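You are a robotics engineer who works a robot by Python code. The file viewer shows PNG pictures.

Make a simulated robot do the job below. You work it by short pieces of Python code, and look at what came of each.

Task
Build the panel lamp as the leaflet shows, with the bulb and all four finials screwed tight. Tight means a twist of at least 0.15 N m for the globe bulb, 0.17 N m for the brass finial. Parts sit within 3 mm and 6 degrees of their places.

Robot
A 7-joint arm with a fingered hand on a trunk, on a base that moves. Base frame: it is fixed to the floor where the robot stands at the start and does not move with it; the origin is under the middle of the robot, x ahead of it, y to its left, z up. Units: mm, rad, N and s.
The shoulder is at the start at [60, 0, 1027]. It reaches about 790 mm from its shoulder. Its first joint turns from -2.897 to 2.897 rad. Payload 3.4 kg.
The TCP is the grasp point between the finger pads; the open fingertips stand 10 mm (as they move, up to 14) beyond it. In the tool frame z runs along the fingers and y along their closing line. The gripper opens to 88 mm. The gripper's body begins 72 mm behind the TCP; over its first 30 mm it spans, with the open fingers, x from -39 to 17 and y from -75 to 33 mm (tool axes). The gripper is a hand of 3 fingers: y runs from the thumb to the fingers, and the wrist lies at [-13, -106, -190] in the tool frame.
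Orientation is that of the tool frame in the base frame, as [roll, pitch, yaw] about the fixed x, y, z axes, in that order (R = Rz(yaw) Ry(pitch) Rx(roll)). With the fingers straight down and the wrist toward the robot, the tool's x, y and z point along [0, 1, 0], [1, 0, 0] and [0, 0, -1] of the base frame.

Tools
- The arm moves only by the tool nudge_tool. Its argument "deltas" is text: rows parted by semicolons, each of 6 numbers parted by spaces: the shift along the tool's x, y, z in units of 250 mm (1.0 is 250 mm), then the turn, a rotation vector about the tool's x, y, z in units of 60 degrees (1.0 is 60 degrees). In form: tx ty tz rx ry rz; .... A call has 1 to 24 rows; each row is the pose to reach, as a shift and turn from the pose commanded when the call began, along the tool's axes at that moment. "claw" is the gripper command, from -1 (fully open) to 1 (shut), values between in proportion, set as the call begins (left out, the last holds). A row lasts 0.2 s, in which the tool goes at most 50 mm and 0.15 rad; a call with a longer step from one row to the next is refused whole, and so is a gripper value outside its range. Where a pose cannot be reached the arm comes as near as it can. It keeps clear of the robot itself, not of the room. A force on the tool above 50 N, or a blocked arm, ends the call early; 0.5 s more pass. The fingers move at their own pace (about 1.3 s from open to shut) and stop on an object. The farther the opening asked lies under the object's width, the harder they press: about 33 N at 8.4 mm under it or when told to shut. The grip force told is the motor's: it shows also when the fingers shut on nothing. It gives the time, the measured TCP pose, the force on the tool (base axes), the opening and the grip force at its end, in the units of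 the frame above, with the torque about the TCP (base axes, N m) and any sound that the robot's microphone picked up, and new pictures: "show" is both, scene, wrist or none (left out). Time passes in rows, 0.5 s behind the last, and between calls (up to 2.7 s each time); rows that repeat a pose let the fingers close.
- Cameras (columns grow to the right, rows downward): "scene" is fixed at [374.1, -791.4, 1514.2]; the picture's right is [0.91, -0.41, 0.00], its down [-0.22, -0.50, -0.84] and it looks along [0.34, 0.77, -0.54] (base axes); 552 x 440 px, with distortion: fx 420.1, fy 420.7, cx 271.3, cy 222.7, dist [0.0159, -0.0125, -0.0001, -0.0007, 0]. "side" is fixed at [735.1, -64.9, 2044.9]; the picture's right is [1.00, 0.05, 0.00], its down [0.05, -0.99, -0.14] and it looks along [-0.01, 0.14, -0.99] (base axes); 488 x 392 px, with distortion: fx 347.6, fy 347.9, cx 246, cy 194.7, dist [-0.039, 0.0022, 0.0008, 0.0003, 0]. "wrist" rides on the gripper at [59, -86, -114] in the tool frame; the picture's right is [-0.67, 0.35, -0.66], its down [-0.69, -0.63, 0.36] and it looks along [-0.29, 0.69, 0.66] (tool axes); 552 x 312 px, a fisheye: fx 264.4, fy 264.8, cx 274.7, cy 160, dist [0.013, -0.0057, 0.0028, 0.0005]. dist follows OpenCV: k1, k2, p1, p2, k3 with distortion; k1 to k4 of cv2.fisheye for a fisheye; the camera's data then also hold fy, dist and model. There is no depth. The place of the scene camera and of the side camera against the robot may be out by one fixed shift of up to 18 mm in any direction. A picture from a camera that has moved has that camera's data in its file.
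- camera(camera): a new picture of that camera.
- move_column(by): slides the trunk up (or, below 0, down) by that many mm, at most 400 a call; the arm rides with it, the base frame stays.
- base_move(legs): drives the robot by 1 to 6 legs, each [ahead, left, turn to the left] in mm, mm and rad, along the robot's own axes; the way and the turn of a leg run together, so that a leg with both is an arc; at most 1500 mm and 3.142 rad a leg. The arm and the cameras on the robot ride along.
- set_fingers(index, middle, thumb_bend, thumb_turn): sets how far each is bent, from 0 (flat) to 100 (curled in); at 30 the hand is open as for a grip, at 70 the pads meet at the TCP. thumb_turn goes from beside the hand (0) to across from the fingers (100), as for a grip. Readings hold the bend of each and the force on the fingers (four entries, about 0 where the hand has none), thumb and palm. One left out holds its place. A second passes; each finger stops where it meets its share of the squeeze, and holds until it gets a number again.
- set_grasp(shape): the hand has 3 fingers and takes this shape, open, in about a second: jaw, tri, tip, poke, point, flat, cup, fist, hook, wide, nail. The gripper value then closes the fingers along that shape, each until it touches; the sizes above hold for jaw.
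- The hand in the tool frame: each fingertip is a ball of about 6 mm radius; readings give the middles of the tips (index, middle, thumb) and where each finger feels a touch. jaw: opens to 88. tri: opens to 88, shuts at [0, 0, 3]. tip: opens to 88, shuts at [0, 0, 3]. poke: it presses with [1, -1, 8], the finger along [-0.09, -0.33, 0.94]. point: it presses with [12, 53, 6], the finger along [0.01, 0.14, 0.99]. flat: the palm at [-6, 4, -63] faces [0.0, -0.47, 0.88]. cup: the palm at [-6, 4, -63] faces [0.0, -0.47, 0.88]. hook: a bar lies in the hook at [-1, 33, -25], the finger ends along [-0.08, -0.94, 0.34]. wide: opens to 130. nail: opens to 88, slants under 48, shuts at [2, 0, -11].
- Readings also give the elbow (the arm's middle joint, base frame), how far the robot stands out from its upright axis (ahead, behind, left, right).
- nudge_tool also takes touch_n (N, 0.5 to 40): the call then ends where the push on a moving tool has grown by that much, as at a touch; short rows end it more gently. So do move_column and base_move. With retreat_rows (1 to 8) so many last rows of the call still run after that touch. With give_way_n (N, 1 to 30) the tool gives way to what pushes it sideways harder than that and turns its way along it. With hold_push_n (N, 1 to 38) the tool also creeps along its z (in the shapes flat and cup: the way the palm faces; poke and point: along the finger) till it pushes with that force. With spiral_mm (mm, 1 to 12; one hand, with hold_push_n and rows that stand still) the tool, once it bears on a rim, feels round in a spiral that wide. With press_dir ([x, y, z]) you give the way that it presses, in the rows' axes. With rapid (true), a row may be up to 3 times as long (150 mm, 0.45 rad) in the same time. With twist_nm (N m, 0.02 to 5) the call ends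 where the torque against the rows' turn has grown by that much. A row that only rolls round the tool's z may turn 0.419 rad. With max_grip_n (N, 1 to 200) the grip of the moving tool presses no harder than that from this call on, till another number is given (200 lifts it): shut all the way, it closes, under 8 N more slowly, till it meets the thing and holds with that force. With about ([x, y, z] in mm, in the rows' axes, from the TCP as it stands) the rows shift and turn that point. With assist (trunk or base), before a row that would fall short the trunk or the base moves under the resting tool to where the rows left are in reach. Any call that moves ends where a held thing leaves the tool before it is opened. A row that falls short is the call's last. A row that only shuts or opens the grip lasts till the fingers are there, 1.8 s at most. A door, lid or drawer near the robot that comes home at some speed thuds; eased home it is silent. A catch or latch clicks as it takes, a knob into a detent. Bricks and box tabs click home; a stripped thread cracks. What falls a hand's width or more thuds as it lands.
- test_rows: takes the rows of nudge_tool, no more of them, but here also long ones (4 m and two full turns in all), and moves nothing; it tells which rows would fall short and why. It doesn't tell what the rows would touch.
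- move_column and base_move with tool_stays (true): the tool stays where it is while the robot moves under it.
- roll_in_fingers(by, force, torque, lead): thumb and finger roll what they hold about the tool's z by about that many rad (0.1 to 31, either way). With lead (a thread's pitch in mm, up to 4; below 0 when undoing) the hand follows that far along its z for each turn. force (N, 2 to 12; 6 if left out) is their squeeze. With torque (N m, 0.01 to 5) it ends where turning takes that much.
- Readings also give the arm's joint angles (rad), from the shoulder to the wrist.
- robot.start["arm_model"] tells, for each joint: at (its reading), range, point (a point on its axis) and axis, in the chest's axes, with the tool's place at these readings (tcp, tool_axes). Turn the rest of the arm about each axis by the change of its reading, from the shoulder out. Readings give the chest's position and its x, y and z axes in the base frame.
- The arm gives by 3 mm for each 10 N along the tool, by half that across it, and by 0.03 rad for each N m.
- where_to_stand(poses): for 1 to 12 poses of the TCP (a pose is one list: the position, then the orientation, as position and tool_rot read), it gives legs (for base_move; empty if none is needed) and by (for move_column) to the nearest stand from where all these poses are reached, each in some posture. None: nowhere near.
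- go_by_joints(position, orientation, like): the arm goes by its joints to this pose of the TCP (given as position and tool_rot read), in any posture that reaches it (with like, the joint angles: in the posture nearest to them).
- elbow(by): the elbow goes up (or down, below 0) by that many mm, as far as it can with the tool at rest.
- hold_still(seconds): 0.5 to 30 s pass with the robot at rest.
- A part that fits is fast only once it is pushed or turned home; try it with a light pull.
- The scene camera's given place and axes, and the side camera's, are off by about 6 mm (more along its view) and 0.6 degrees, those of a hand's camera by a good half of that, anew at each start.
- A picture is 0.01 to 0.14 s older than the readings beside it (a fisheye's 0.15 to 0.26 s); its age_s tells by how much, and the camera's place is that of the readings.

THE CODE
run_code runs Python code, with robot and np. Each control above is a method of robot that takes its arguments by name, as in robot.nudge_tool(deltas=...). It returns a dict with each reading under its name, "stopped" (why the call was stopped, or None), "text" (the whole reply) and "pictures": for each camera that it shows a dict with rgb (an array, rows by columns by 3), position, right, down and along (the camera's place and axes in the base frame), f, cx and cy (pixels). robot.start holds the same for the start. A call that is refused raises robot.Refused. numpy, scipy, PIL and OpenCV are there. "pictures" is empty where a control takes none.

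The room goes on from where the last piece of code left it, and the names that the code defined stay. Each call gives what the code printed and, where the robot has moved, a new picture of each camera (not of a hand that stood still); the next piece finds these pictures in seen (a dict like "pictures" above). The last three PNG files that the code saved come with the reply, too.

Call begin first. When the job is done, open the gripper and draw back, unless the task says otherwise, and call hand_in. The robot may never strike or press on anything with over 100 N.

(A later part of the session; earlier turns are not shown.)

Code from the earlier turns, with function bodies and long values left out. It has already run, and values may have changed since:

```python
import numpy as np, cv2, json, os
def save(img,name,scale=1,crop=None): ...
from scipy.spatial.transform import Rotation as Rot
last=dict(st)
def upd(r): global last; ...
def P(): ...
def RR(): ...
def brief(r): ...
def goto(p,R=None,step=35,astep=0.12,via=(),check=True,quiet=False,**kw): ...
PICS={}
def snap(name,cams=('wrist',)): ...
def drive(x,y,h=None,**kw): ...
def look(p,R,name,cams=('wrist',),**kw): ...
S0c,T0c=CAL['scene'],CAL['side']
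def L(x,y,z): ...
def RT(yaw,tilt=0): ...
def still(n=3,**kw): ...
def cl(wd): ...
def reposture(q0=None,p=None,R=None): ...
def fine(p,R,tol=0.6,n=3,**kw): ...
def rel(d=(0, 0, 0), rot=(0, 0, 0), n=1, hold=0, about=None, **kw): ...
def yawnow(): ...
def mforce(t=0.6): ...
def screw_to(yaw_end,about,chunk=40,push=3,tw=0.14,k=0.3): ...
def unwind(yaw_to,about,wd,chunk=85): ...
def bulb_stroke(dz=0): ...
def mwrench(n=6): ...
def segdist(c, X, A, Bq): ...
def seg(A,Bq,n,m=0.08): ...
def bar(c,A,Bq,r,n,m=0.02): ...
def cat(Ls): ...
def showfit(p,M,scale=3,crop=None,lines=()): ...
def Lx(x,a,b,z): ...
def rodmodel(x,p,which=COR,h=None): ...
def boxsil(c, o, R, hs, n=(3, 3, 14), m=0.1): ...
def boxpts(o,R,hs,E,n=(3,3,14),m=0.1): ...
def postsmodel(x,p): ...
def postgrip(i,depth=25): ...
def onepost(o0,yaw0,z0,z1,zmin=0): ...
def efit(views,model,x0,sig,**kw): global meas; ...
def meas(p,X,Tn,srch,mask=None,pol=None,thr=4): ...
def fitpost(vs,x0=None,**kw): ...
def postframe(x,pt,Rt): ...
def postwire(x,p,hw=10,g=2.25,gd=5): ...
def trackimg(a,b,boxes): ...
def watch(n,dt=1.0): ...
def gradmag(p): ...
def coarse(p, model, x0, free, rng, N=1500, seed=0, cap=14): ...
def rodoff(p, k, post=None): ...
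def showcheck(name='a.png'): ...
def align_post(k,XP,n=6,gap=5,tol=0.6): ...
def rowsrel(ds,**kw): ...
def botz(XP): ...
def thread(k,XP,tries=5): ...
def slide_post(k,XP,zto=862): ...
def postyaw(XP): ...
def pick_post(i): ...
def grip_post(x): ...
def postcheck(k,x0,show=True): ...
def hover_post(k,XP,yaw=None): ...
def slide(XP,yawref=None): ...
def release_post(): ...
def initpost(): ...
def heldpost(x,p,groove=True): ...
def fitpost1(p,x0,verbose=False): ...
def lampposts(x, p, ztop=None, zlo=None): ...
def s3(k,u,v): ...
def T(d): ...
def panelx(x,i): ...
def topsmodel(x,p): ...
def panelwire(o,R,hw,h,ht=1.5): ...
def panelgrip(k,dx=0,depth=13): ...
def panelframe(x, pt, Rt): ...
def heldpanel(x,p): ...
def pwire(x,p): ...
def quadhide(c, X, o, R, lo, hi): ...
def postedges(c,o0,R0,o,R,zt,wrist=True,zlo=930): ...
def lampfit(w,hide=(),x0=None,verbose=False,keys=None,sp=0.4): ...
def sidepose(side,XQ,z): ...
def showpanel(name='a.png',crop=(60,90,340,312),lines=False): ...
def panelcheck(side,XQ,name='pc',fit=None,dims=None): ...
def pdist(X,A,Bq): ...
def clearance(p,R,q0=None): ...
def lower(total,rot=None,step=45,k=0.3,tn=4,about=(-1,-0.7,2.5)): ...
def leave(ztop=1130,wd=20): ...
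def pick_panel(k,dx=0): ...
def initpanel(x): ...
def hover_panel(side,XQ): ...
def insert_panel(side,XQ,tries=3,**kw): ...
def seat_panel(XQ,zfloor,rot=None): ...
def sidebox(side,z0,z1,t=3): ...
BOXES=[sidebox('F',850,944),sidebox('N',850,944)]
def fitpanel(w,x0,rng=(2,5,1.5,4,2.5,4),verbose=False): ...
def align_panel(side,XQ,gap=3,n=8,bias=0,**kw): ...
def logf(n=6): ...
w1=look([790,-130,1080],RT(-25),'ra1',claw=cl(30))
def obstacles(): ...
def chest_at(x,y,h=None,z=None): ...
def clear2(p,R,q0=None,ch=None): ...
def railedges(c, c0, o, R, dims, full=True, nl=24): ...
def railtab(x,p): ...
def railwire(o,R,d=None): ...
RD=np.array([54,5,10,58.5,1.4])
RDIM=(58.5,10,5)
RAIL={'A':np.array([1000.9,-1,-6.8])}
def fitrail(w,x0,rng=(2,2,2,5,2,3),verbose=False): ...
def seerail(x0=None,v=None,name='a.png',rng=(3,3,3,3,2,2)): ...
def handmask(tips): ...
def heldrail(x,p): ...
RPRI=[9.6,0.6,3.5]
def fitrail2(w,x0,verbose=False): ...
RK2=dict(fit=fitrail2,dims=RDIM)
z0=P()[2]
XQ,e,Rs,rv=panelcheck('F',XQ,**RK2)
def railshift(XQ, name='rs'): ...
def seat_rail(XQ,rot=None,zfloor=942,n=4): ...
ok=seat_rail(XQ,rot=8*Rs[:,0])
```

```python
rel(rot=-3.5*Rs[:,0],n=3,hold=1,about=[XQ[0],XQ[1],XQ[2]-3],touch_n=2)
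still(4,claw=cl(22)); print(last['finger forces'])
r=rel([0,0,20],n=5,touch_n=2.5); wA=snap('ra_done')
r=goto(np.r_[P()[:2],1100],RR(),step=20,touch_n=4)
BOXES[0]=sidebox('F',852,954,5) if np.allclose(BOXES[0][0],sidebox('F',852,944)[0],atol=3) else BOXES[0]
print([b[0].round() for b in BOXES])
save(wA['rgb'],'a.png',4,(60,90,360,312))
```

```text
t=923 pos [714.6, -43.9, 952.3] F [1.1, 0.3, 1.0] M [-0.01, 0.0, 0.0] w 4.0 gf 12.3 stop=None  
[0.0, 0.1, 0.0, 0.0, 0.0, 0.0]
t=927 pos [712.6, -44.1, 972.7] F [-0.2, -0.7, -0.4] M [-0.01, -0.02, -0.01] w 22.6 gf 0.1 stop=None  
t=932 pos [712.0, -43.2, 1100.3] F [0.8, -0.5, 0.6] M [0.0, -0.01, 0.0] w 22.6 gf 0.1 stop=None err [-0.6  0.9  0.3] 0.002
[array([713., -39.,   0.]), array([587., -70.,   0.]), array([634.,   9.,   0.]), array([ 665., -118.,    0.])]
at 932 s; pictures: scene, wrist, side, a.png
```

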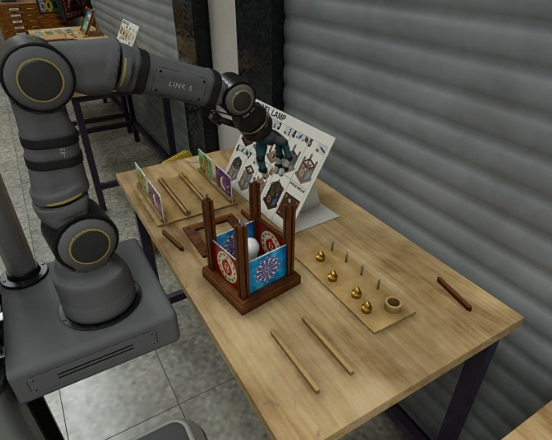

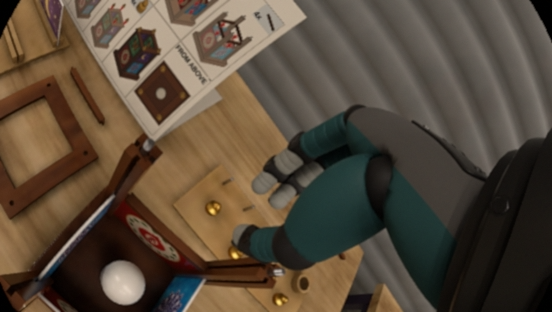

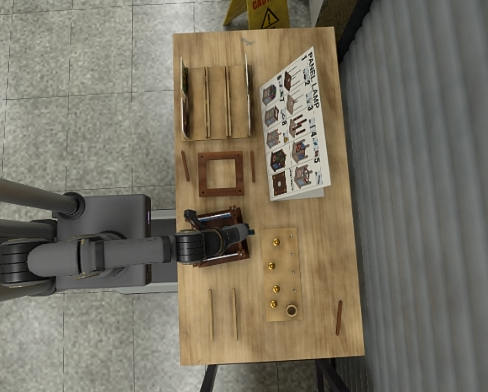

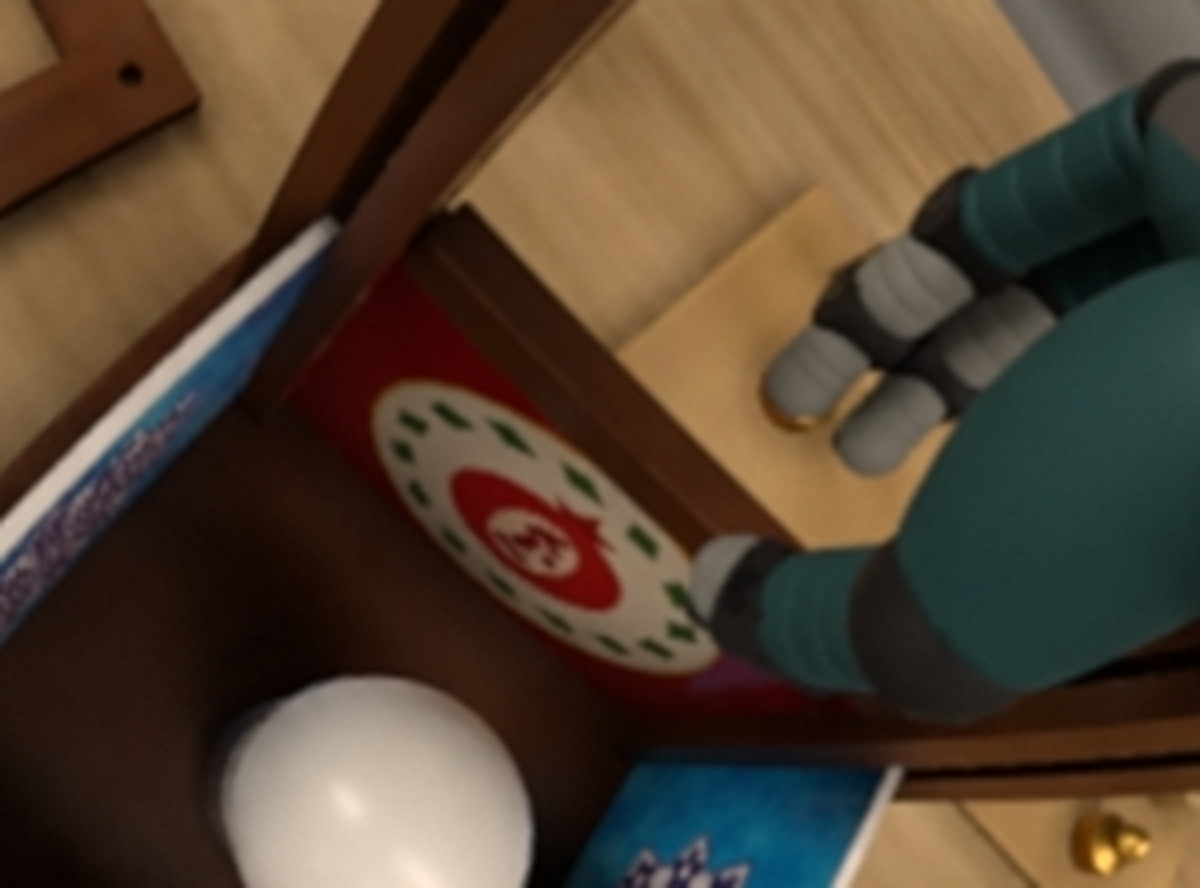

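```python
q0=[0,0.6,0,1.2,0,0.9,0]
for b in[(345,-146),(360,-150),(290,-230)]:
    for p,yw,t in[((1036,-300,831),-4,0),((1036,-295,831),-12,0),((1036,-300,833),-4,3),((1000,-300,831),-4,0)]:
        print(b,p,yw,t,clear2(p,RT(yw,t),q0,chest_at(*b)))
x,cs,Ms=efit([w1,T0c,S0c],railtab,[1068,-303,820,-4],[4,4,0.3,3],srchs=(2,1.2,1),camsig=(1,0.25))
```

```text
(345, -146) (1036, -300, 831) -4 0 ({'upper': '32 rods'}, 0.0, array([ 0.47,  1.35,  0.15,  0.7 ,  0.08,  0.48, -0.37]), 'elbow', array([ 648., -225., 1131.]))
(345, -146) (1036, -295, 831) -12 0 ({'upper': '30 rods'}, 0.0, array([ 0.38,  1.3 ,  0.02,  0.78,  0.06,  0.42, -0.12]), 'elbow', array([ 652., -209., 1143.]))
(345, -146) (1036, -300, 833) -4 3 ({'upper': '21 rods', 'fore': '61 rods'}, 0.0, array([ 0.44,  1.42,  0.11,  0.54,  0.09,  0.61, -0.34]), 'elbow', array([ 651., -220., 1113.]))
(345, -146) (1000, -300, 831) -4 0 ({'upper': '65 rods'}, 0.0, array([ 0.56,  1.16,  0.23,  1.07,  0.02,  0.3 , -0.38]), 'elbow', array([ 632., -241., 1180.]))
(360, -150) (1036, -300, 831) -4 0 ({'upper': '45 rods'}, 0.0, array([ 0.5 ,  1.25,  0.18,  0.89,  0.06,  0.38, -0.37]), 'elbow', array([ 657., -234., 1157.]))
(360, -150) (1036, -295, 831) -12 0 ({'upper': '41 rods'}, 0.0, array([ 0.39,  1.21,  0.04,  0.95,  0.05,  0.33, -0.12]), 'elbow', array([ 663., -213., 1166.]))
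(360, -150) (1036, -300, 833) -4 3 ({'upper': '37 rods'}, 0.0, array([ 0.46,  1.29,  0.13,  0.79,  0.08,  0.49, -0.35]), 'elbow', array([ 662., -228., 1148.]))
(360, -150) (1000, -300, 831) -4 0 ({'upper': '69 rods'}, 0.0, array([ 0.59,  1.1 ,  0.25,  1.2 , -0.01,  0.24, -0.36]), 'elbow', array([ 640., -249., 1195.]))
(290, -230) (1036, -300, 831) -4 0 ({'upper': '53 posts', 'fore': '66 posts'}, 14.8, array([ 0.25,  1.6 ,  0.05,  0.24,  0.01,  0.61, -0.1 ]), 'elbow', array([ 604., -257., 1066.]))
(290, -230) (1036, -295, 831) -12 0 ({'upper': '45 posts', 'fore': '58 posts'}, 13.2, array([ 0.2 ,  1.6 , -0.05,  0.24, -0.05,  0.62,  0.15]), 'elbow', array([ 605., -249., 1067.]))
(290, -230) (1036, -300, 833) -4 3 ({'upper': '53 posts', 'fore': '66 posts'}, 21.3, array([ 0.25,  1.59,  0.05,  0.24, -0.  ,  0.65, -0.09]), 'elbow', array([ 605., -257., 1069.]))
(290, -230) (1000, -300, 831) -4 0 ({}, 0.0, array([ 0.27,  1.34,  0.05,  0.71,  0.04,  0.45, -0.14]), 'elbow', array([ 605., -264., 1134.]))
fit [1067.05 -303.75  820.     -3.2 ] +- [4.02 3.99 0.3  0.95] n 257 med 0.09 px
at 932 s; pictures: none, as the robot has not moved
```

```python
goto([800,-220,1120],RT(-3.5))
drive(355,-144,touch_n=8); upd(robot.hold_still(seconds=0.5))
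reposture()
w4=look([1020,-312,900],RT(-3.5),'rb1',via=[(np.array([980,-290,1000.]),RT(-3.5))],step=25,touch_n=4,claw=-1)
print(clear2(P(),RR()),last['fingertips']); print(clear2([1037,-302,831],RT(-3.5)))
x=coarse(w4,railtab,[1067,-303.7,820,-3.2],(0,1,3),(5,5,2))
x,cs,Ms=efit([w4],railtab,x,[4,4,0.3,3],srchs=(2,1.2,1)); RAIL['B']=x[[0,1,3]]
save(showfit(w4,Ms[0],4,(100,60,360,260),lines=railwire(x[:3],RT(x[3]))),'a.png')
```

```text
t=934 pos [801.2, -220.9, 1119.6] F [-0.4, 0.8, 0.2] M [0.0, 0.0, 0.02] w 22.6 gf 0.1 stop=None err [ 1.2 -0.9 -0.4] 0.010
base [355.0, -143.2, 0.1] t=936 pos [897.6, -228.7, 1120.0] F [1.0, -0.8, -0.3] M [0.0, 0.03, 0.03] w 22.6 gf 0.0 stop=None
q [ 0.35  0.18 -0.01  1.65  0.2   0.67 -0.32] e 0.00 path min [ 896.6  -230.48 1118.04] max [ 896.98 -229.8  1119.  ]
t=938 pos [896.3, -230.2, 1119.5] F [0.0, 0.1, 0.0] M [0.0, -0.01, -0.01] w 22.6 gf 0.1 stop=None [0.325, 0.187, -0.042, 1.649, 0.215, 0.675, -0.325]
t=949 pos [1020.1, -310.9, 898.5] F [0.5, 0.9, 0.4] M [0.04, -0.01, 0.0] w 84.7 gf 0.0 stop=None err [ 0.1  1.1 -1.5] 0.006
rb1 [0.461, 1.058, 0.03, 1.002, 0.325, 0.476, -0.538]
({'upper': '67 rods'}, 0.0, array([ 0.46,  1.05,  0.03,  1.02,  0.33,  0.47, -0.54]), 'elbow', array([ 640., -221., 1206.])) [[5.2, 49.8, 1.5], [-10.9, 50.0, 2.7], [1.3, -49.6, 1.1]]
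({'upper': '33 rods'}, 0.0, array([ 0.43,  1.29,  0.03,  0.8 ,  0.33,  0.44, -0.52]), 'elbow', array([ 658., -220., 1146.]))
fit [1067.13 -302.28  819.86   -4.94] +- [0.17 0.1  0.25 0.09] n 96 med 0.08 px
at 949 s; pictures: scene, wrist, side, a.png
```

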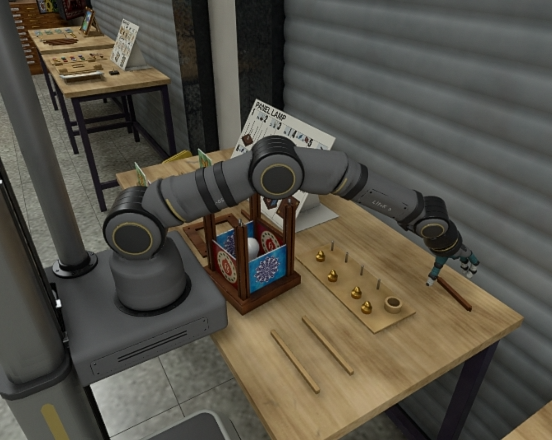

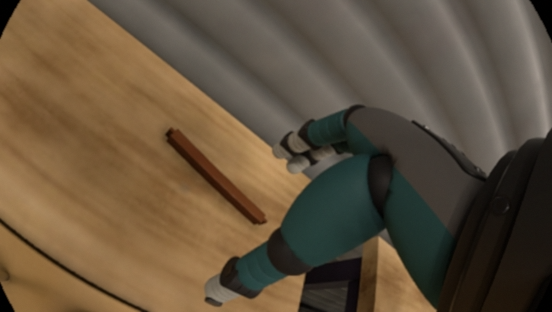

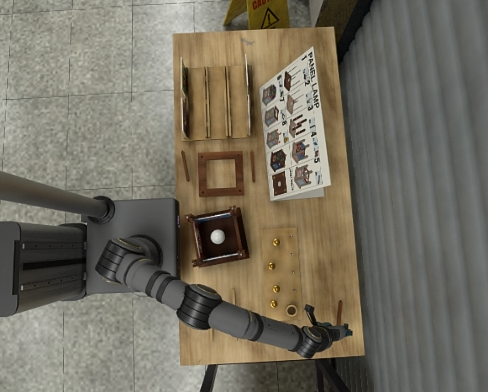

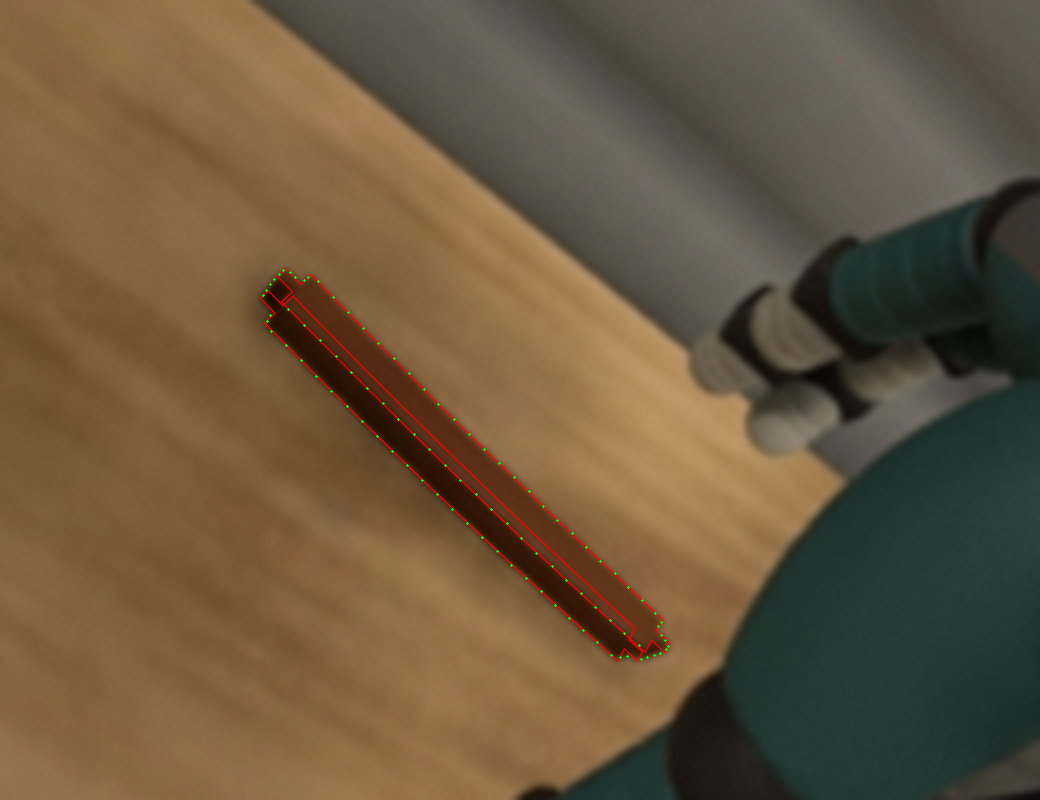

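```python
v=RAIL['B']; Rg=RT(v[2]); pg=np.r_[v[:2],830]-Rg@[-2.5,35,0]
goto(pg+[0,0,14],Rg,step=10,touch_n=3)
x=seerail(v=v)
r=rel([0,0,-17],n=10,touch_n=1.5); print(r['finger forces'],r['touch'],P())
assert r['stopped'] and P()[2]<832
rel([0,0,1.0],hold=1)
r=rel(Rg@[0,-36,0],n=9,hold=1,touch_n=4)
x=seerail(x0=np.array([-2.5,39,10,0,0,0.]),rng=(3,3,1,1,1,4))
```

```text
t=952 pos [1031.7, -297.8, 844.8] F [-0.4, -0.4, -0.5] M [0.01, 0.01, -0.03] w 84.7 gf 0.0 stop=None err [-0.8 -1.   0.8] 0.005
rail in tool [-2.14 32.49 21.58  1.   -0.25  0.56] start [-1.66 34.7  24.38  0.03  0.12  0.29] n 84
t=956 pos [1032.8, -297.9, 828.9] F [-1.6, 0.0, 3.3] M [-0.07, -0.13, 0.0] w 85.2 gf 0.1 stop=stopped in row 10: the force on the tool changed by as much as was asked; the commanded pose now lies on the row's line, as far along as the tool got  ["stopped in row 10: the force on the tool changed by as much as was asked; the commanded pose now lies on the row's line, as far along as the tool got"]
[0.0, 2.9, 0.1, 0.0, 0.0, 0.1] [None, [-7.8, 53.6, 9.2], None] [1032.8 -297.9  828.9]
t=956 pos [1032.7, -297.9, 829.2] F [0.1, -0.3, 0.0] M [0.0, 0.01, 0.04] w 85.2 gf 0.1 stop=None  
t=959 pos [998.1, -293.8, 830.0] F [1.8, 0.2, 1.6] M [0.0, -0.06, 0.0] w 82.3 gf 0.1 stop=None  
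rail in tool [-3.27 33.79  5.64  0.08 -0.24 -3.47] start [-2.5 39.  10.   0.   0.   0. ] n 67
at 960 s; pictures: scene, wrist, side, a.png
```

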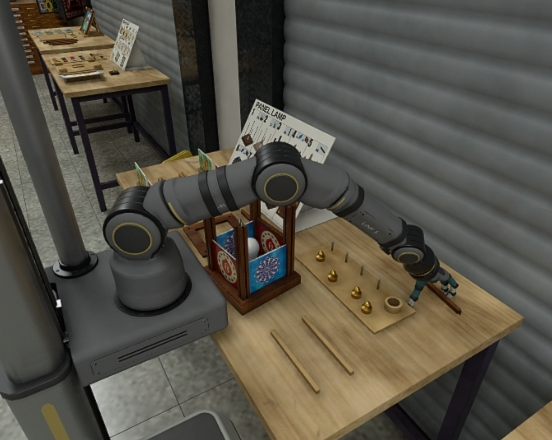

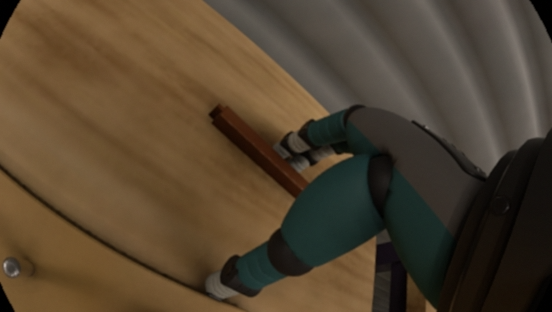

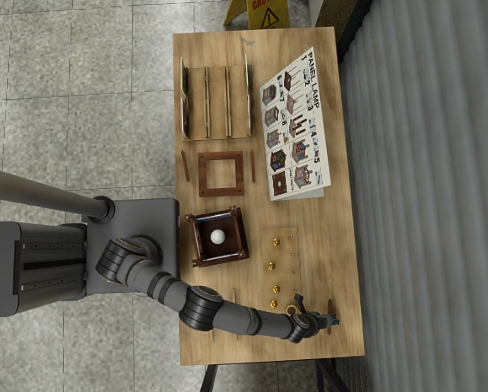

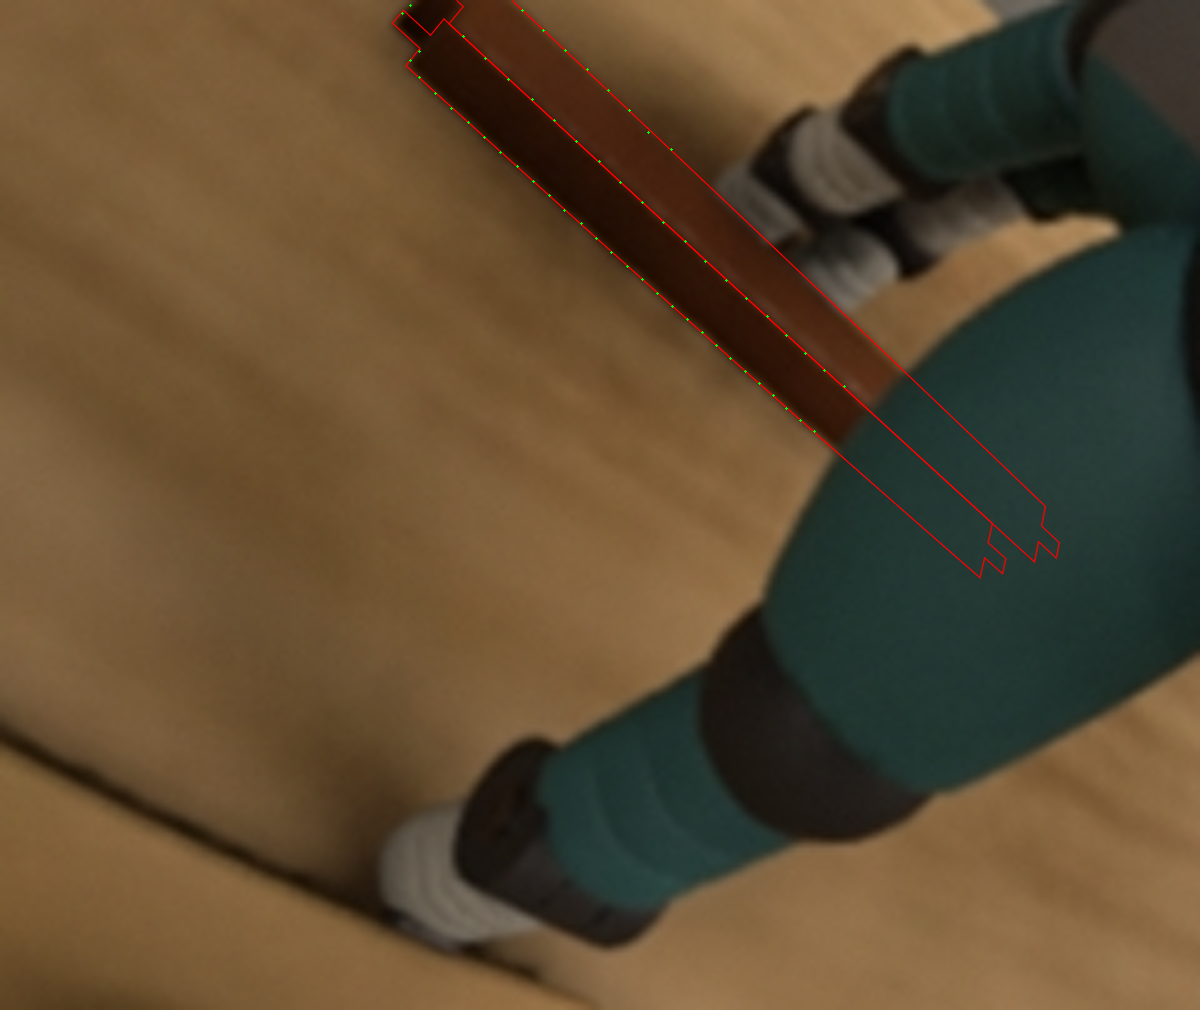

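```python
def measrail(v,rng=(6,6,4)):
    upd(robot.hold_still(seconds=0.5)); w=snap('rm')
    x=coarse(w,railtab,[v[0],v[1],820,v[2]],(0,1,3),rng)
    x,cs,Ms=efit([w],railtab,x,[4,4,0.3,3],srchs=(2,1.2,1))
    save(showfit(w,Ms[0],4,(90,60,360,300),lines=railwire(x[:3],RT(x[3]))),'b.png'); return x[[0,1,3]]
def pick_rail(v,dx=0,grip=12):
    Rg=RT(v[2]); pg=np.r_[v[:2],830]-Rg@[dx-1,-0.5,0]
    r=goto(pg+[0,0,20],Rg,claw=cl(24),step=12,touch_n=3); assert not r['stopped']
    v=measrail(v,(3,3,2)); w=PICS['rm_wrist']; Rg=RT(v[2]); pg=np.r_[v[:2],830]-Rg@[dx-1,-0.5,0]
    d=pg+[0,0,6]-P(); rv=np.degrees(Rot.from_matrix(Rg@RR().T).as_rotvec()); print('correct',d,rv)
    rel(d,rot=[0,0,rv[2]],n=4,touch_n=2,claw=cl(19))
    r=rel([0,0,-9],n=7,touch_n=1.5); print(r['finger forces'],r['touch'])
    assert r['stopped'] and P()[2]<832.5
    rel([0,0,0.6],hold=1)
    for i in range(2):
        r=still(8,claw=1,max_grip_n=grip); print(brief(r),r['finger forces'],r['fingertips'],r['mean force'])
        if not r['stopped']: break
    assert r['finger forces'][4]>5 and r['grip_width']>2.5
    x=seerail(x0=np.array([dx-1,-0.5,9.5,3,0,1.]),rng=(2,2,1,4,1,3))
    rel([0,0,12],n=3,hold=2)
    return seerail(x0=x,rng=(2,2,1,4,1,3))
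rel(Rg@[0,3,0],hold=1); rel([0,0,25],n=3)
v=measrail([1037,-298,-1.5]); RAIL['B']=v
XQ=pick_rail(v,dx=2)
```

```text
t=961 pos [1001.3, -294.3, 828.6] F [4.9, -0.7, -1.9] M [0.03, -0.11, -0.01] w 83.5 gf 0.0 stop=None  
t=962 pos [999.1, -295.3, 855.8] F [0.2, 0.5, -0.4] M [0.01, -0.01, 0.0] w 85.5 gf 0.0 stop=None  
fit [1033.82 -300.29  822.8    -1.05] +- [0.78 0.11 0.98 0.13] n 67 med 0.05 px
t=964 pos [1035.2, -301.2, 848.4] F [-0.4, 0.2, -0.6] M [-0.02, 0.01, 0.02] w 24.4 gf 0.1 stop=None err [ 0.9  0.1 -1.6] 0.006
fit [1035.14 -299.98  820.16   -1.12] +- [0.29 0.09 0.43 0.21] n 50 med 0.11 px
correct [  0.52   0.31 -12.3 ] [-0.17  0.04  0.13]
t=966 pos [1035.6, -300.6, 837.8] F [-0.3, 0.6, 0.2] M [-0.01, 0.02, 0.03] w 18.6 gf 0.1 stop=None  
t=968 pos [1035.7, -300.7, 830.1] F [-0.7, 0.2, -0.7] M [0.01, -0.02, -0.01] w 20.6 gf 0.0 stop=stopped in row 7: the force on the tool changed by as much as was asked; the commanded pose now lies on the row's line, as far along as the tool got  ["stopped in row 7: the force on the tool changed by as much as was asked; the commanded pose now lies on the row's line, as far along as the tool got"]
Traceback (most recent call last):
  File "code130", line 24, in <module>
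    XQ=pick_rail(v,dx=2)
  File "code130", line 12, in pick_rail
    r=rel([0,0,-9],n=7,touch_n=1.5); print(r['finger forces'],r['touch'])
                                                              ~^^^^^^^^^
KeyError: 'touch'
at 968 s; pictures: scene, wrist, side, b.png
```

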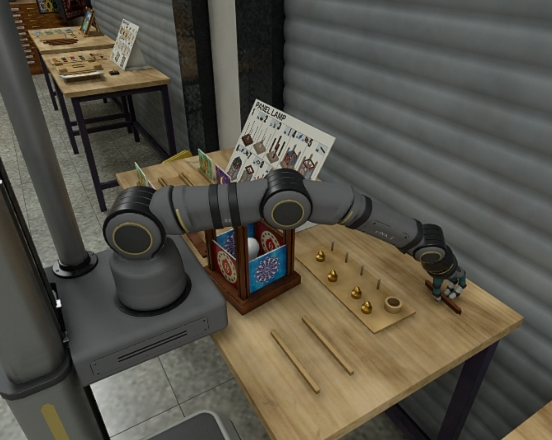

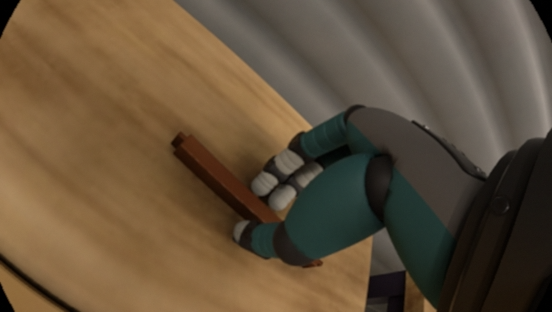

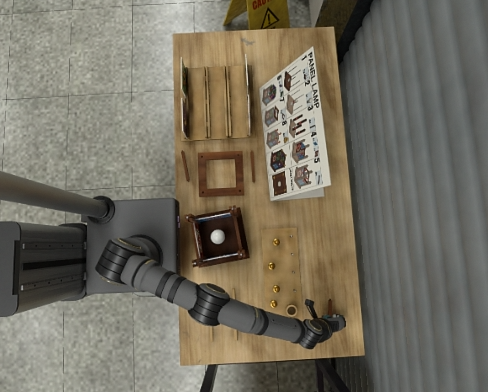

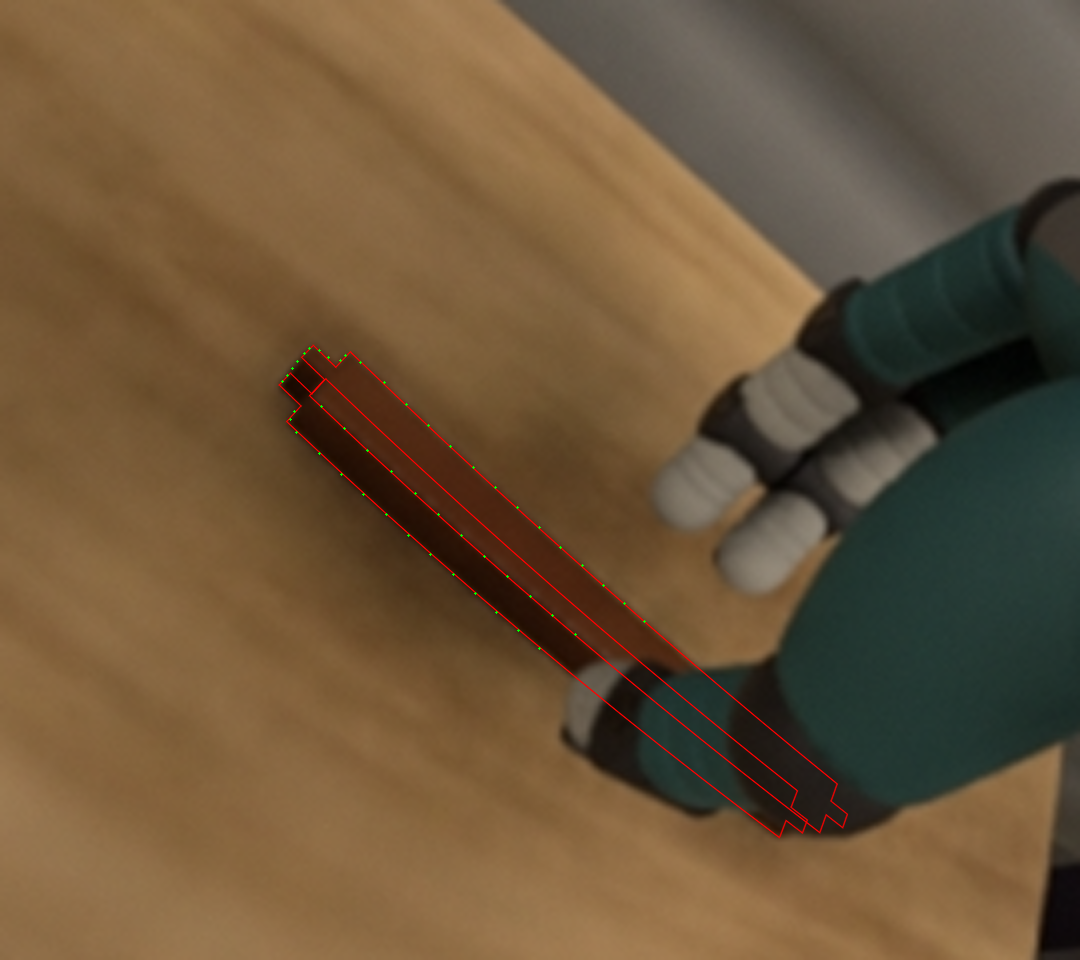

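```python
def close_rail(dx,grip=12):
    for i in range(2):
        r=still(8,claw=1,max_grip_n=grip); print(brief(r),r['finger forces'],r['fingertips'],r['mean force'])
        if not r['stopped']: break
    assert r['finger forces'][4]>5 and r['grip_width']>2.5
    x=seerail(x0=np.array([dx-1,-0.5,9.5,3,0,1.]),rng=(2,2,1,4,1,3))
    rel([0,0,12],n=3,hold=2)
    return seerail(x0=x,rng=(2,2,1,4,1,3))
def pick_rail(v,dx=0,grip=12):
    Rg=RT(v[2]); pg=np.r_[v[:2],830]-Rg@[dx-1,-0.5,0]
    r=goto(pg+[0,0,20],Rg,claw=cl(24),step=12,touch_n=3); assert not r['stopped']
    v=measrail(v,(3,3,2)); Rg=RT(v[2]); pg=np.r_[v[:2],830]-Rg@[dx-1,-0.5,0]
    d=pg+[0,0,6]-P(); rv=np.degrees(Rot.from_matrix(Rg@RR().T).as_rotvec()); print('correct',d,rv)
    rel(d,rot=[0,0,rv[2]],n=4,touch_n=2,claw=cl(19))
    r=rel([0,0,-10],n=8,touch_n=1.5); print(r['finger forces'],r.get('touch'))
    assert r['stopped'] and P()[2]<832.5
    if max(r['finger forces'])>1.2: rel([0,0,0.6],hold=1)
    return close_rail(dx,grip)
XQ=close_rail(2)
```

```text
t=970 pos [1035.8, -300.7, 830.3] F [0.2, -0.1, 0.2] M [0.0, 0.01, 0.02] w 6.3 gf 12.0 stop=None [7.4, 3.7, 0.0, 0.0, 11.1, 0.0] [[4.6, 8.7, 2.4], [-9.7, 10.3, 3.7], [0.3, -7.7, 2.9]] [0.17, -0.04, 0.04]
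rail in tool [ 0.21 -0.66  8.13  4.94  1.06 -0.72] start [ 1.  -0.5  9.5  3.   0.   1. ] n 73
t=972 pos [1036.8, -301.5, 842.0] F [0.3, 0.3, -0.6] M [-0.01, -0.01, 0.03] w 6.3 gf 11.6 stop=None [0.02, -0.08, -0.57] 
rail in tool [ 0.18 -0.34  8.49  4.63  0.75 -0.43] start [ 0.21 -0.66  8.13  4.94  1.06 -0.72] n 73
at 972 s; pictures: scene, wrist, side, a.png
```

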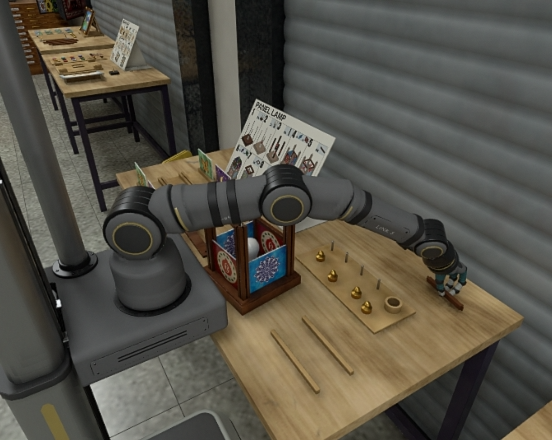

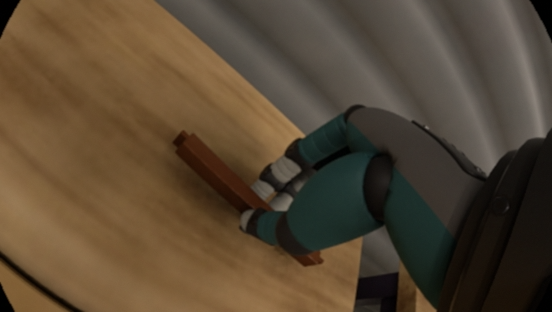

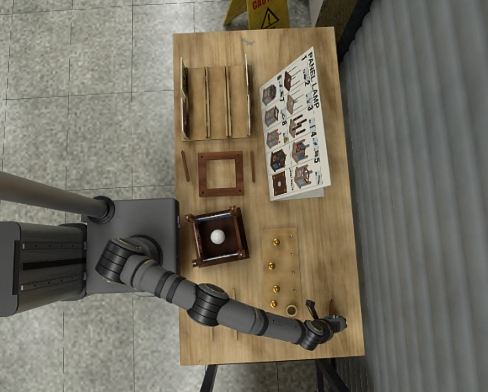

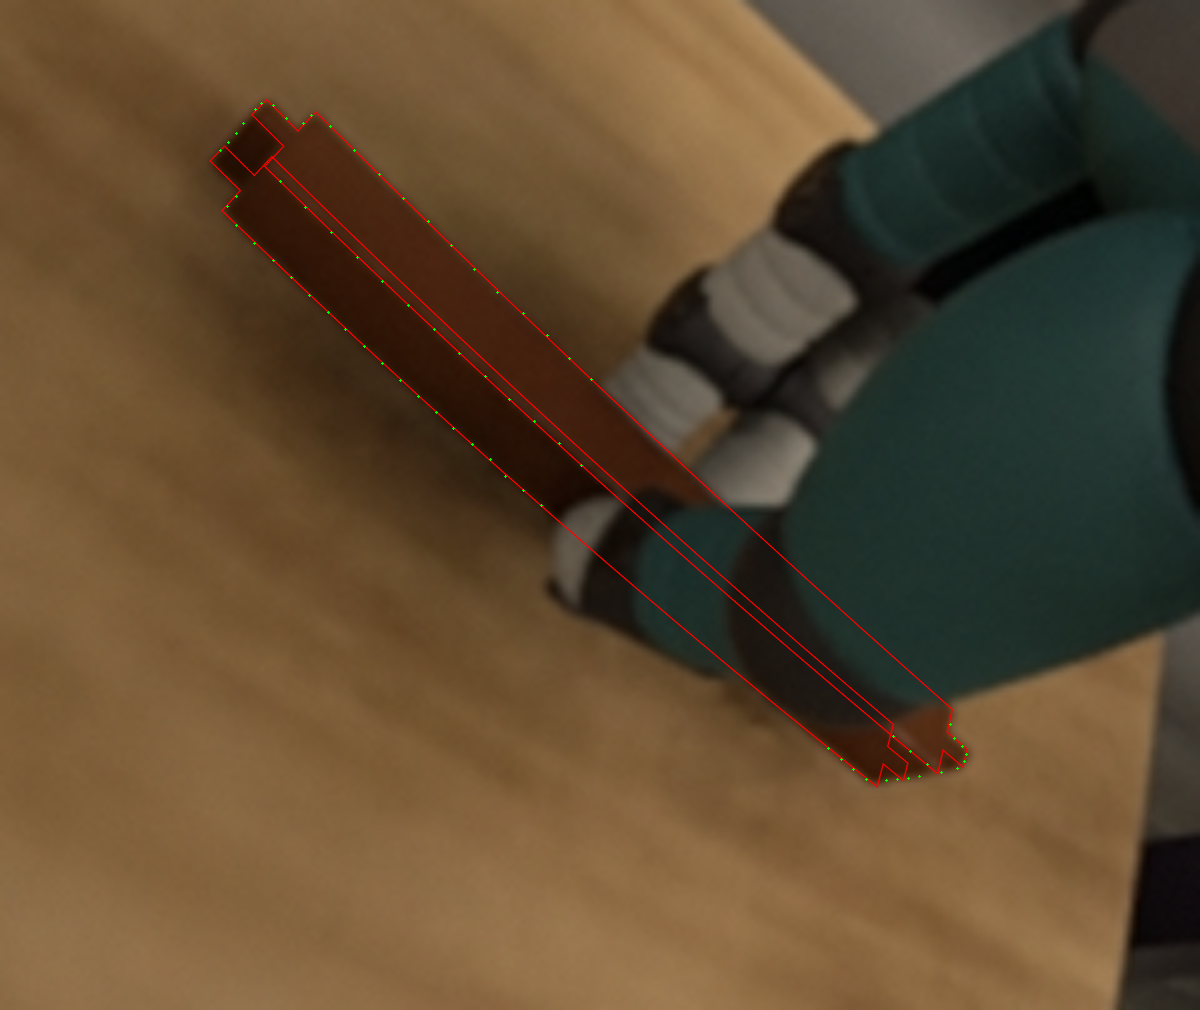

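```python
goto([1010,-300,900],RR(),step=15)
goto([860,-260,1110],RR(),step=25)
drive(248,-160); upd(robot.hold_still(seconds=0.5))
RPRI[:]=[9.0,0.6,4.5]; XQ=np.array([0.2,0.2,9.0,4.5,0.6,-0.5])
p_,R_=sidepose('Rt',XQ,1095); goto(p_,R_,step=25); print(last['joint angles'])
hover_panel('Rt',XQ)
ok,XQ,e=align_panel('Rt',XQ,gap=2.5,**RK2); print(ok); showpanel(crop=(110,80,390,312))
print(clear2(*sidepose('Rt',XQ,942)))
```

```text
t=974 pos [1006.8, -298.3, 900.5] F [-0.3, 0.1, 0.5] M [-0.02, -0.01, -0.02] w 5.0 gf 12.2 stop=None err [-3.2  1.7  0.5] 0.000
t=976 pos [860.3, -259.7, 1109.8] F [-0.7, 0.2, -0.2] M [0.02, -0.02, 0.0] w 5.0 gf 12.7 stop=None err [ 0.3  0.3 -0.2] 0.002
base [246.4, -156.7, 0.097] t=978 pos [754.2, -275.3, 1109.4] F [-0.6, 0.0, -0.3] M [-0.02, 0.0, -0.02] w 5.0 gf 12.5 stop=None
t=982 pos [666.4, -117.5, 1104.7] F [-0.3, 0.1, -1.0] M [0.01, 0.01, 0.01] w 5.7 gf 12.5 stop=None err [0.8 0.9 0.7] 0.004
[0.585, 0.283, 0.34, 1.614, 0.574, 1.564, -2.051]
t=983 pos [663.7, -117.9, 1095.7] F [-0.3, 1.0, 0.0] M [-0.01, -0.02, 0.0] w 5.9 gf 12.3 stop=None err [-1.9  0.5  1.7] 0.008
t=984 pos [667.1, -120.2, 1072.7] F [-0.1, -1.4, 0.3] M [0.03, 0.02, 0.0] w 5.9 gf 11.7 stop=None err [ 1.5 -1.8 -0.3] 0.008
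held [ 0.87 -0.74  8.8   4.33  0.64 -0.26] | need along,across,down [-1.19  3.17 18.16] turn [-0.02  0.3  -0.17] | lamp [ 650.07  -53.46   13.9  1045.39] span 130.0 n 157
t=986 pos [665.4, -115.7, 1054.9] F [0.8, -0.4, 0.9] M [-0.02, 0.01, 0.02] w 5.9 gf 12.1 stop=None  
held [ 0.41 -0.57  9.    3.68  0.76  0.05] | need along,across,down [0.14 0.37 3.09] turn [ 0.59  0.07 -0.47] | lamp [ 649.94  -52.19   13.83 1043.59] span 130.4 n 140
t=987 pos [666.4, -115.6, 1056.6] F [-0.2, 0.8, -1.3] M [0.0, -0.02, 0.0] w 5.9 gf 11.8 stop=None  
held [ 0.54 -0.56  9.    3.51  0.75  0.01] | need along,across,down [-0.5  -0.    2.82] turn [ 0.7   0.13 -0.08] | lamp [ 650.41  -52.79   13.96 1044.94] span 130.2 n 139
True
({'flange': '38 posts', 'cam': '65 posts', 'palm': '22 posts'}, 0.0, array([ 0.56,  0.52,  0.32,  1.82,  0.54,  1.18, -2.27]), 'elbow', array([ 451., -212., 1317.]))
at 987 s; pictures: scene, wrist, side, a.png
```

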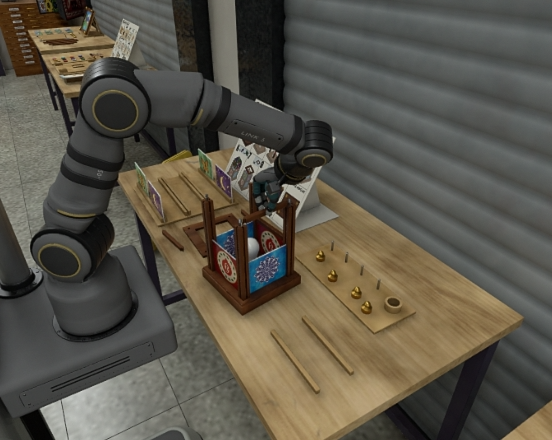

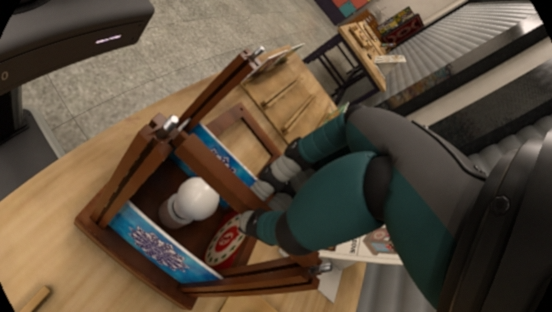

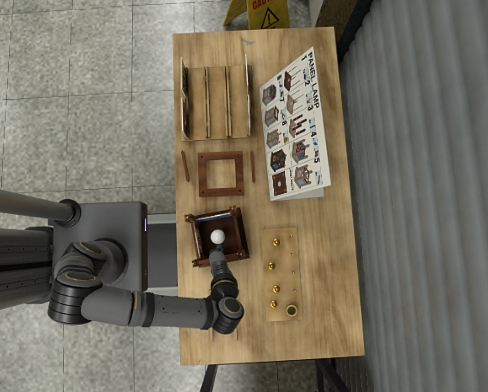

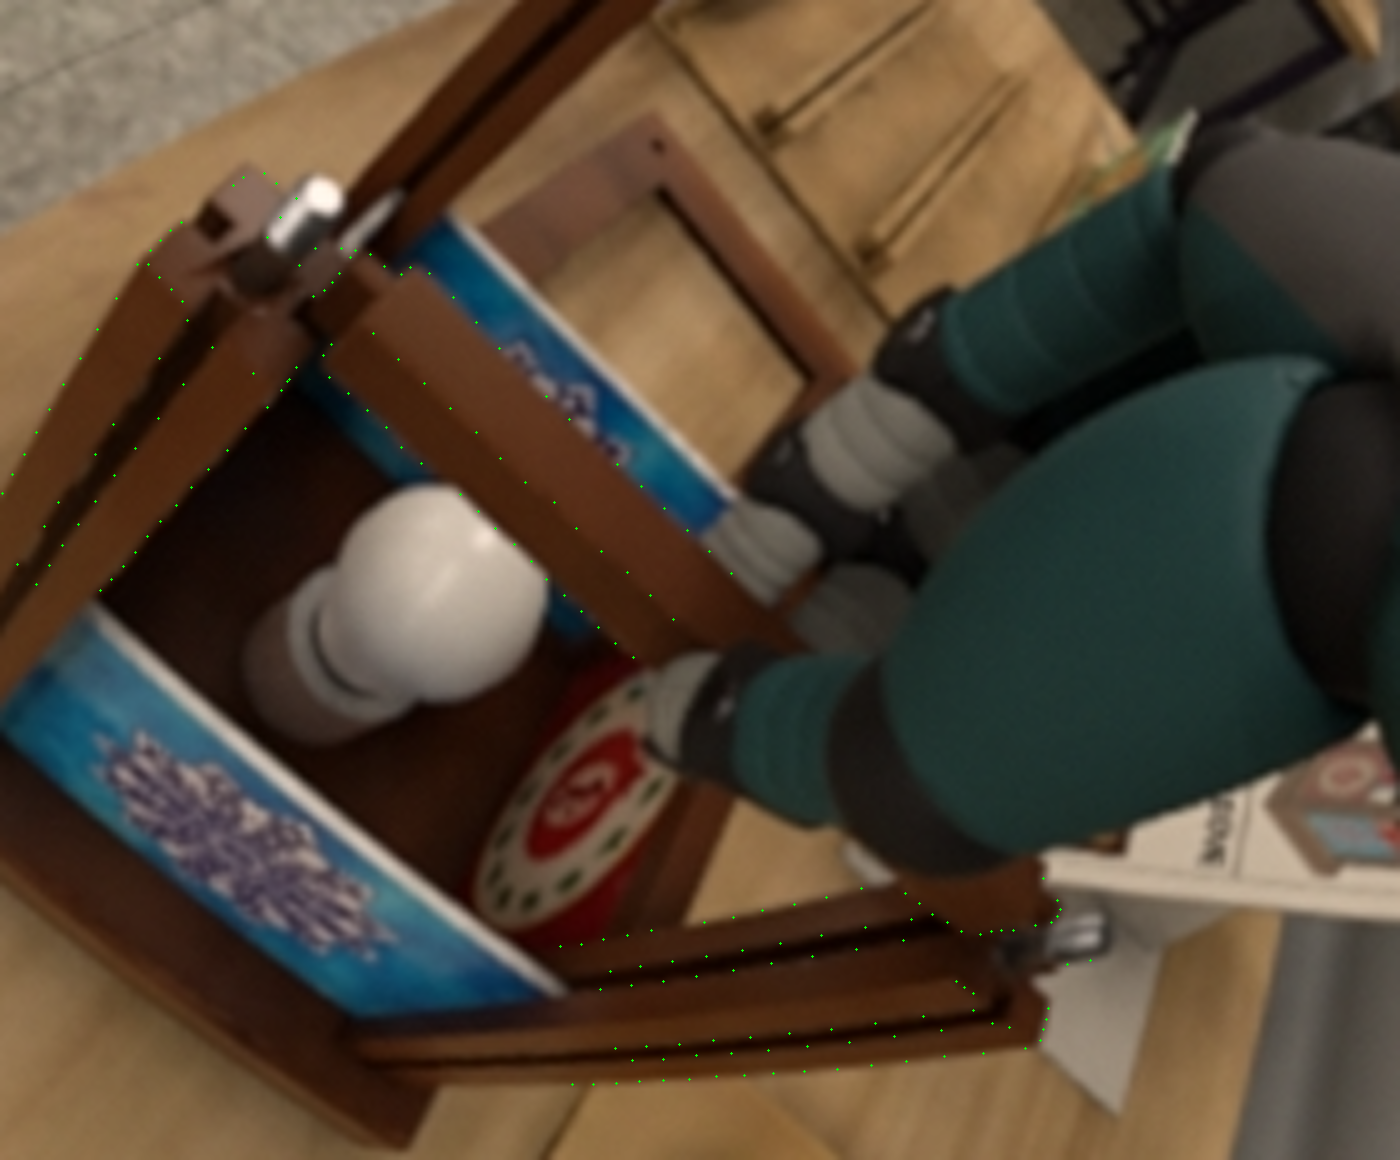

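```python
def enter_rail(side,XQ):
    XQ,e,Rs,rv=panelcheck(side,XQ,**RK2)
    if abs(e[0])>1.2 or abs(e[1])+abs(rv[2])>1.1: print('not lined up'); return False,XQ,Rs
    r=rel(Rs@[e[0]*0.6,e[1]*0.6,e[2]+4],n=6,hold=2,touch_n=1.2)
    x=railshift(XQ)
    if r['stopped'] or abs(x[4]-XQ[4])>1.6 or abs(x[2]-XQ[2])>1.3: return False,XQ,Rs
    r=rel([0,0,-4],n=2,hold=1,touch_n=1.5); x=railshift(XQ)
    return (not r['stopped'] and abs(x[4]-XQ[4])<2),XQ,Rs
ok,XQ,Rs=enter_rail('Rt',XQ); print(ok); save(PICS['rs_wrist']['rgb'],'a.png',4,(90,80,390,312))
if ok: ok=seat_rail(XQ); print(ok)
```

```text
held [ 0.52 -0.58  9.    3.66  0.75  0.  ] | need along,across,down [-0.45  0.02  2.76] turn [ 0.55  0.13 -0.05] | lamp [ 650.42  -52.79   13.93 1045.  ] span 130.1 n 139
t=989 pos [667.9, -115.0, 1050.0] F [-0.2, -0.1, 0.1] M [0.01, -0.03, -0.02] w 6.4 gf 11.6 stop=None [-0.44, -0.01, 0.02] 
   rail now [ 0.52 -0.56  8.51  2.72 -0.88  0.01] n 45
False
at 989 s; pictures: scene, wrist, side, a.png
```

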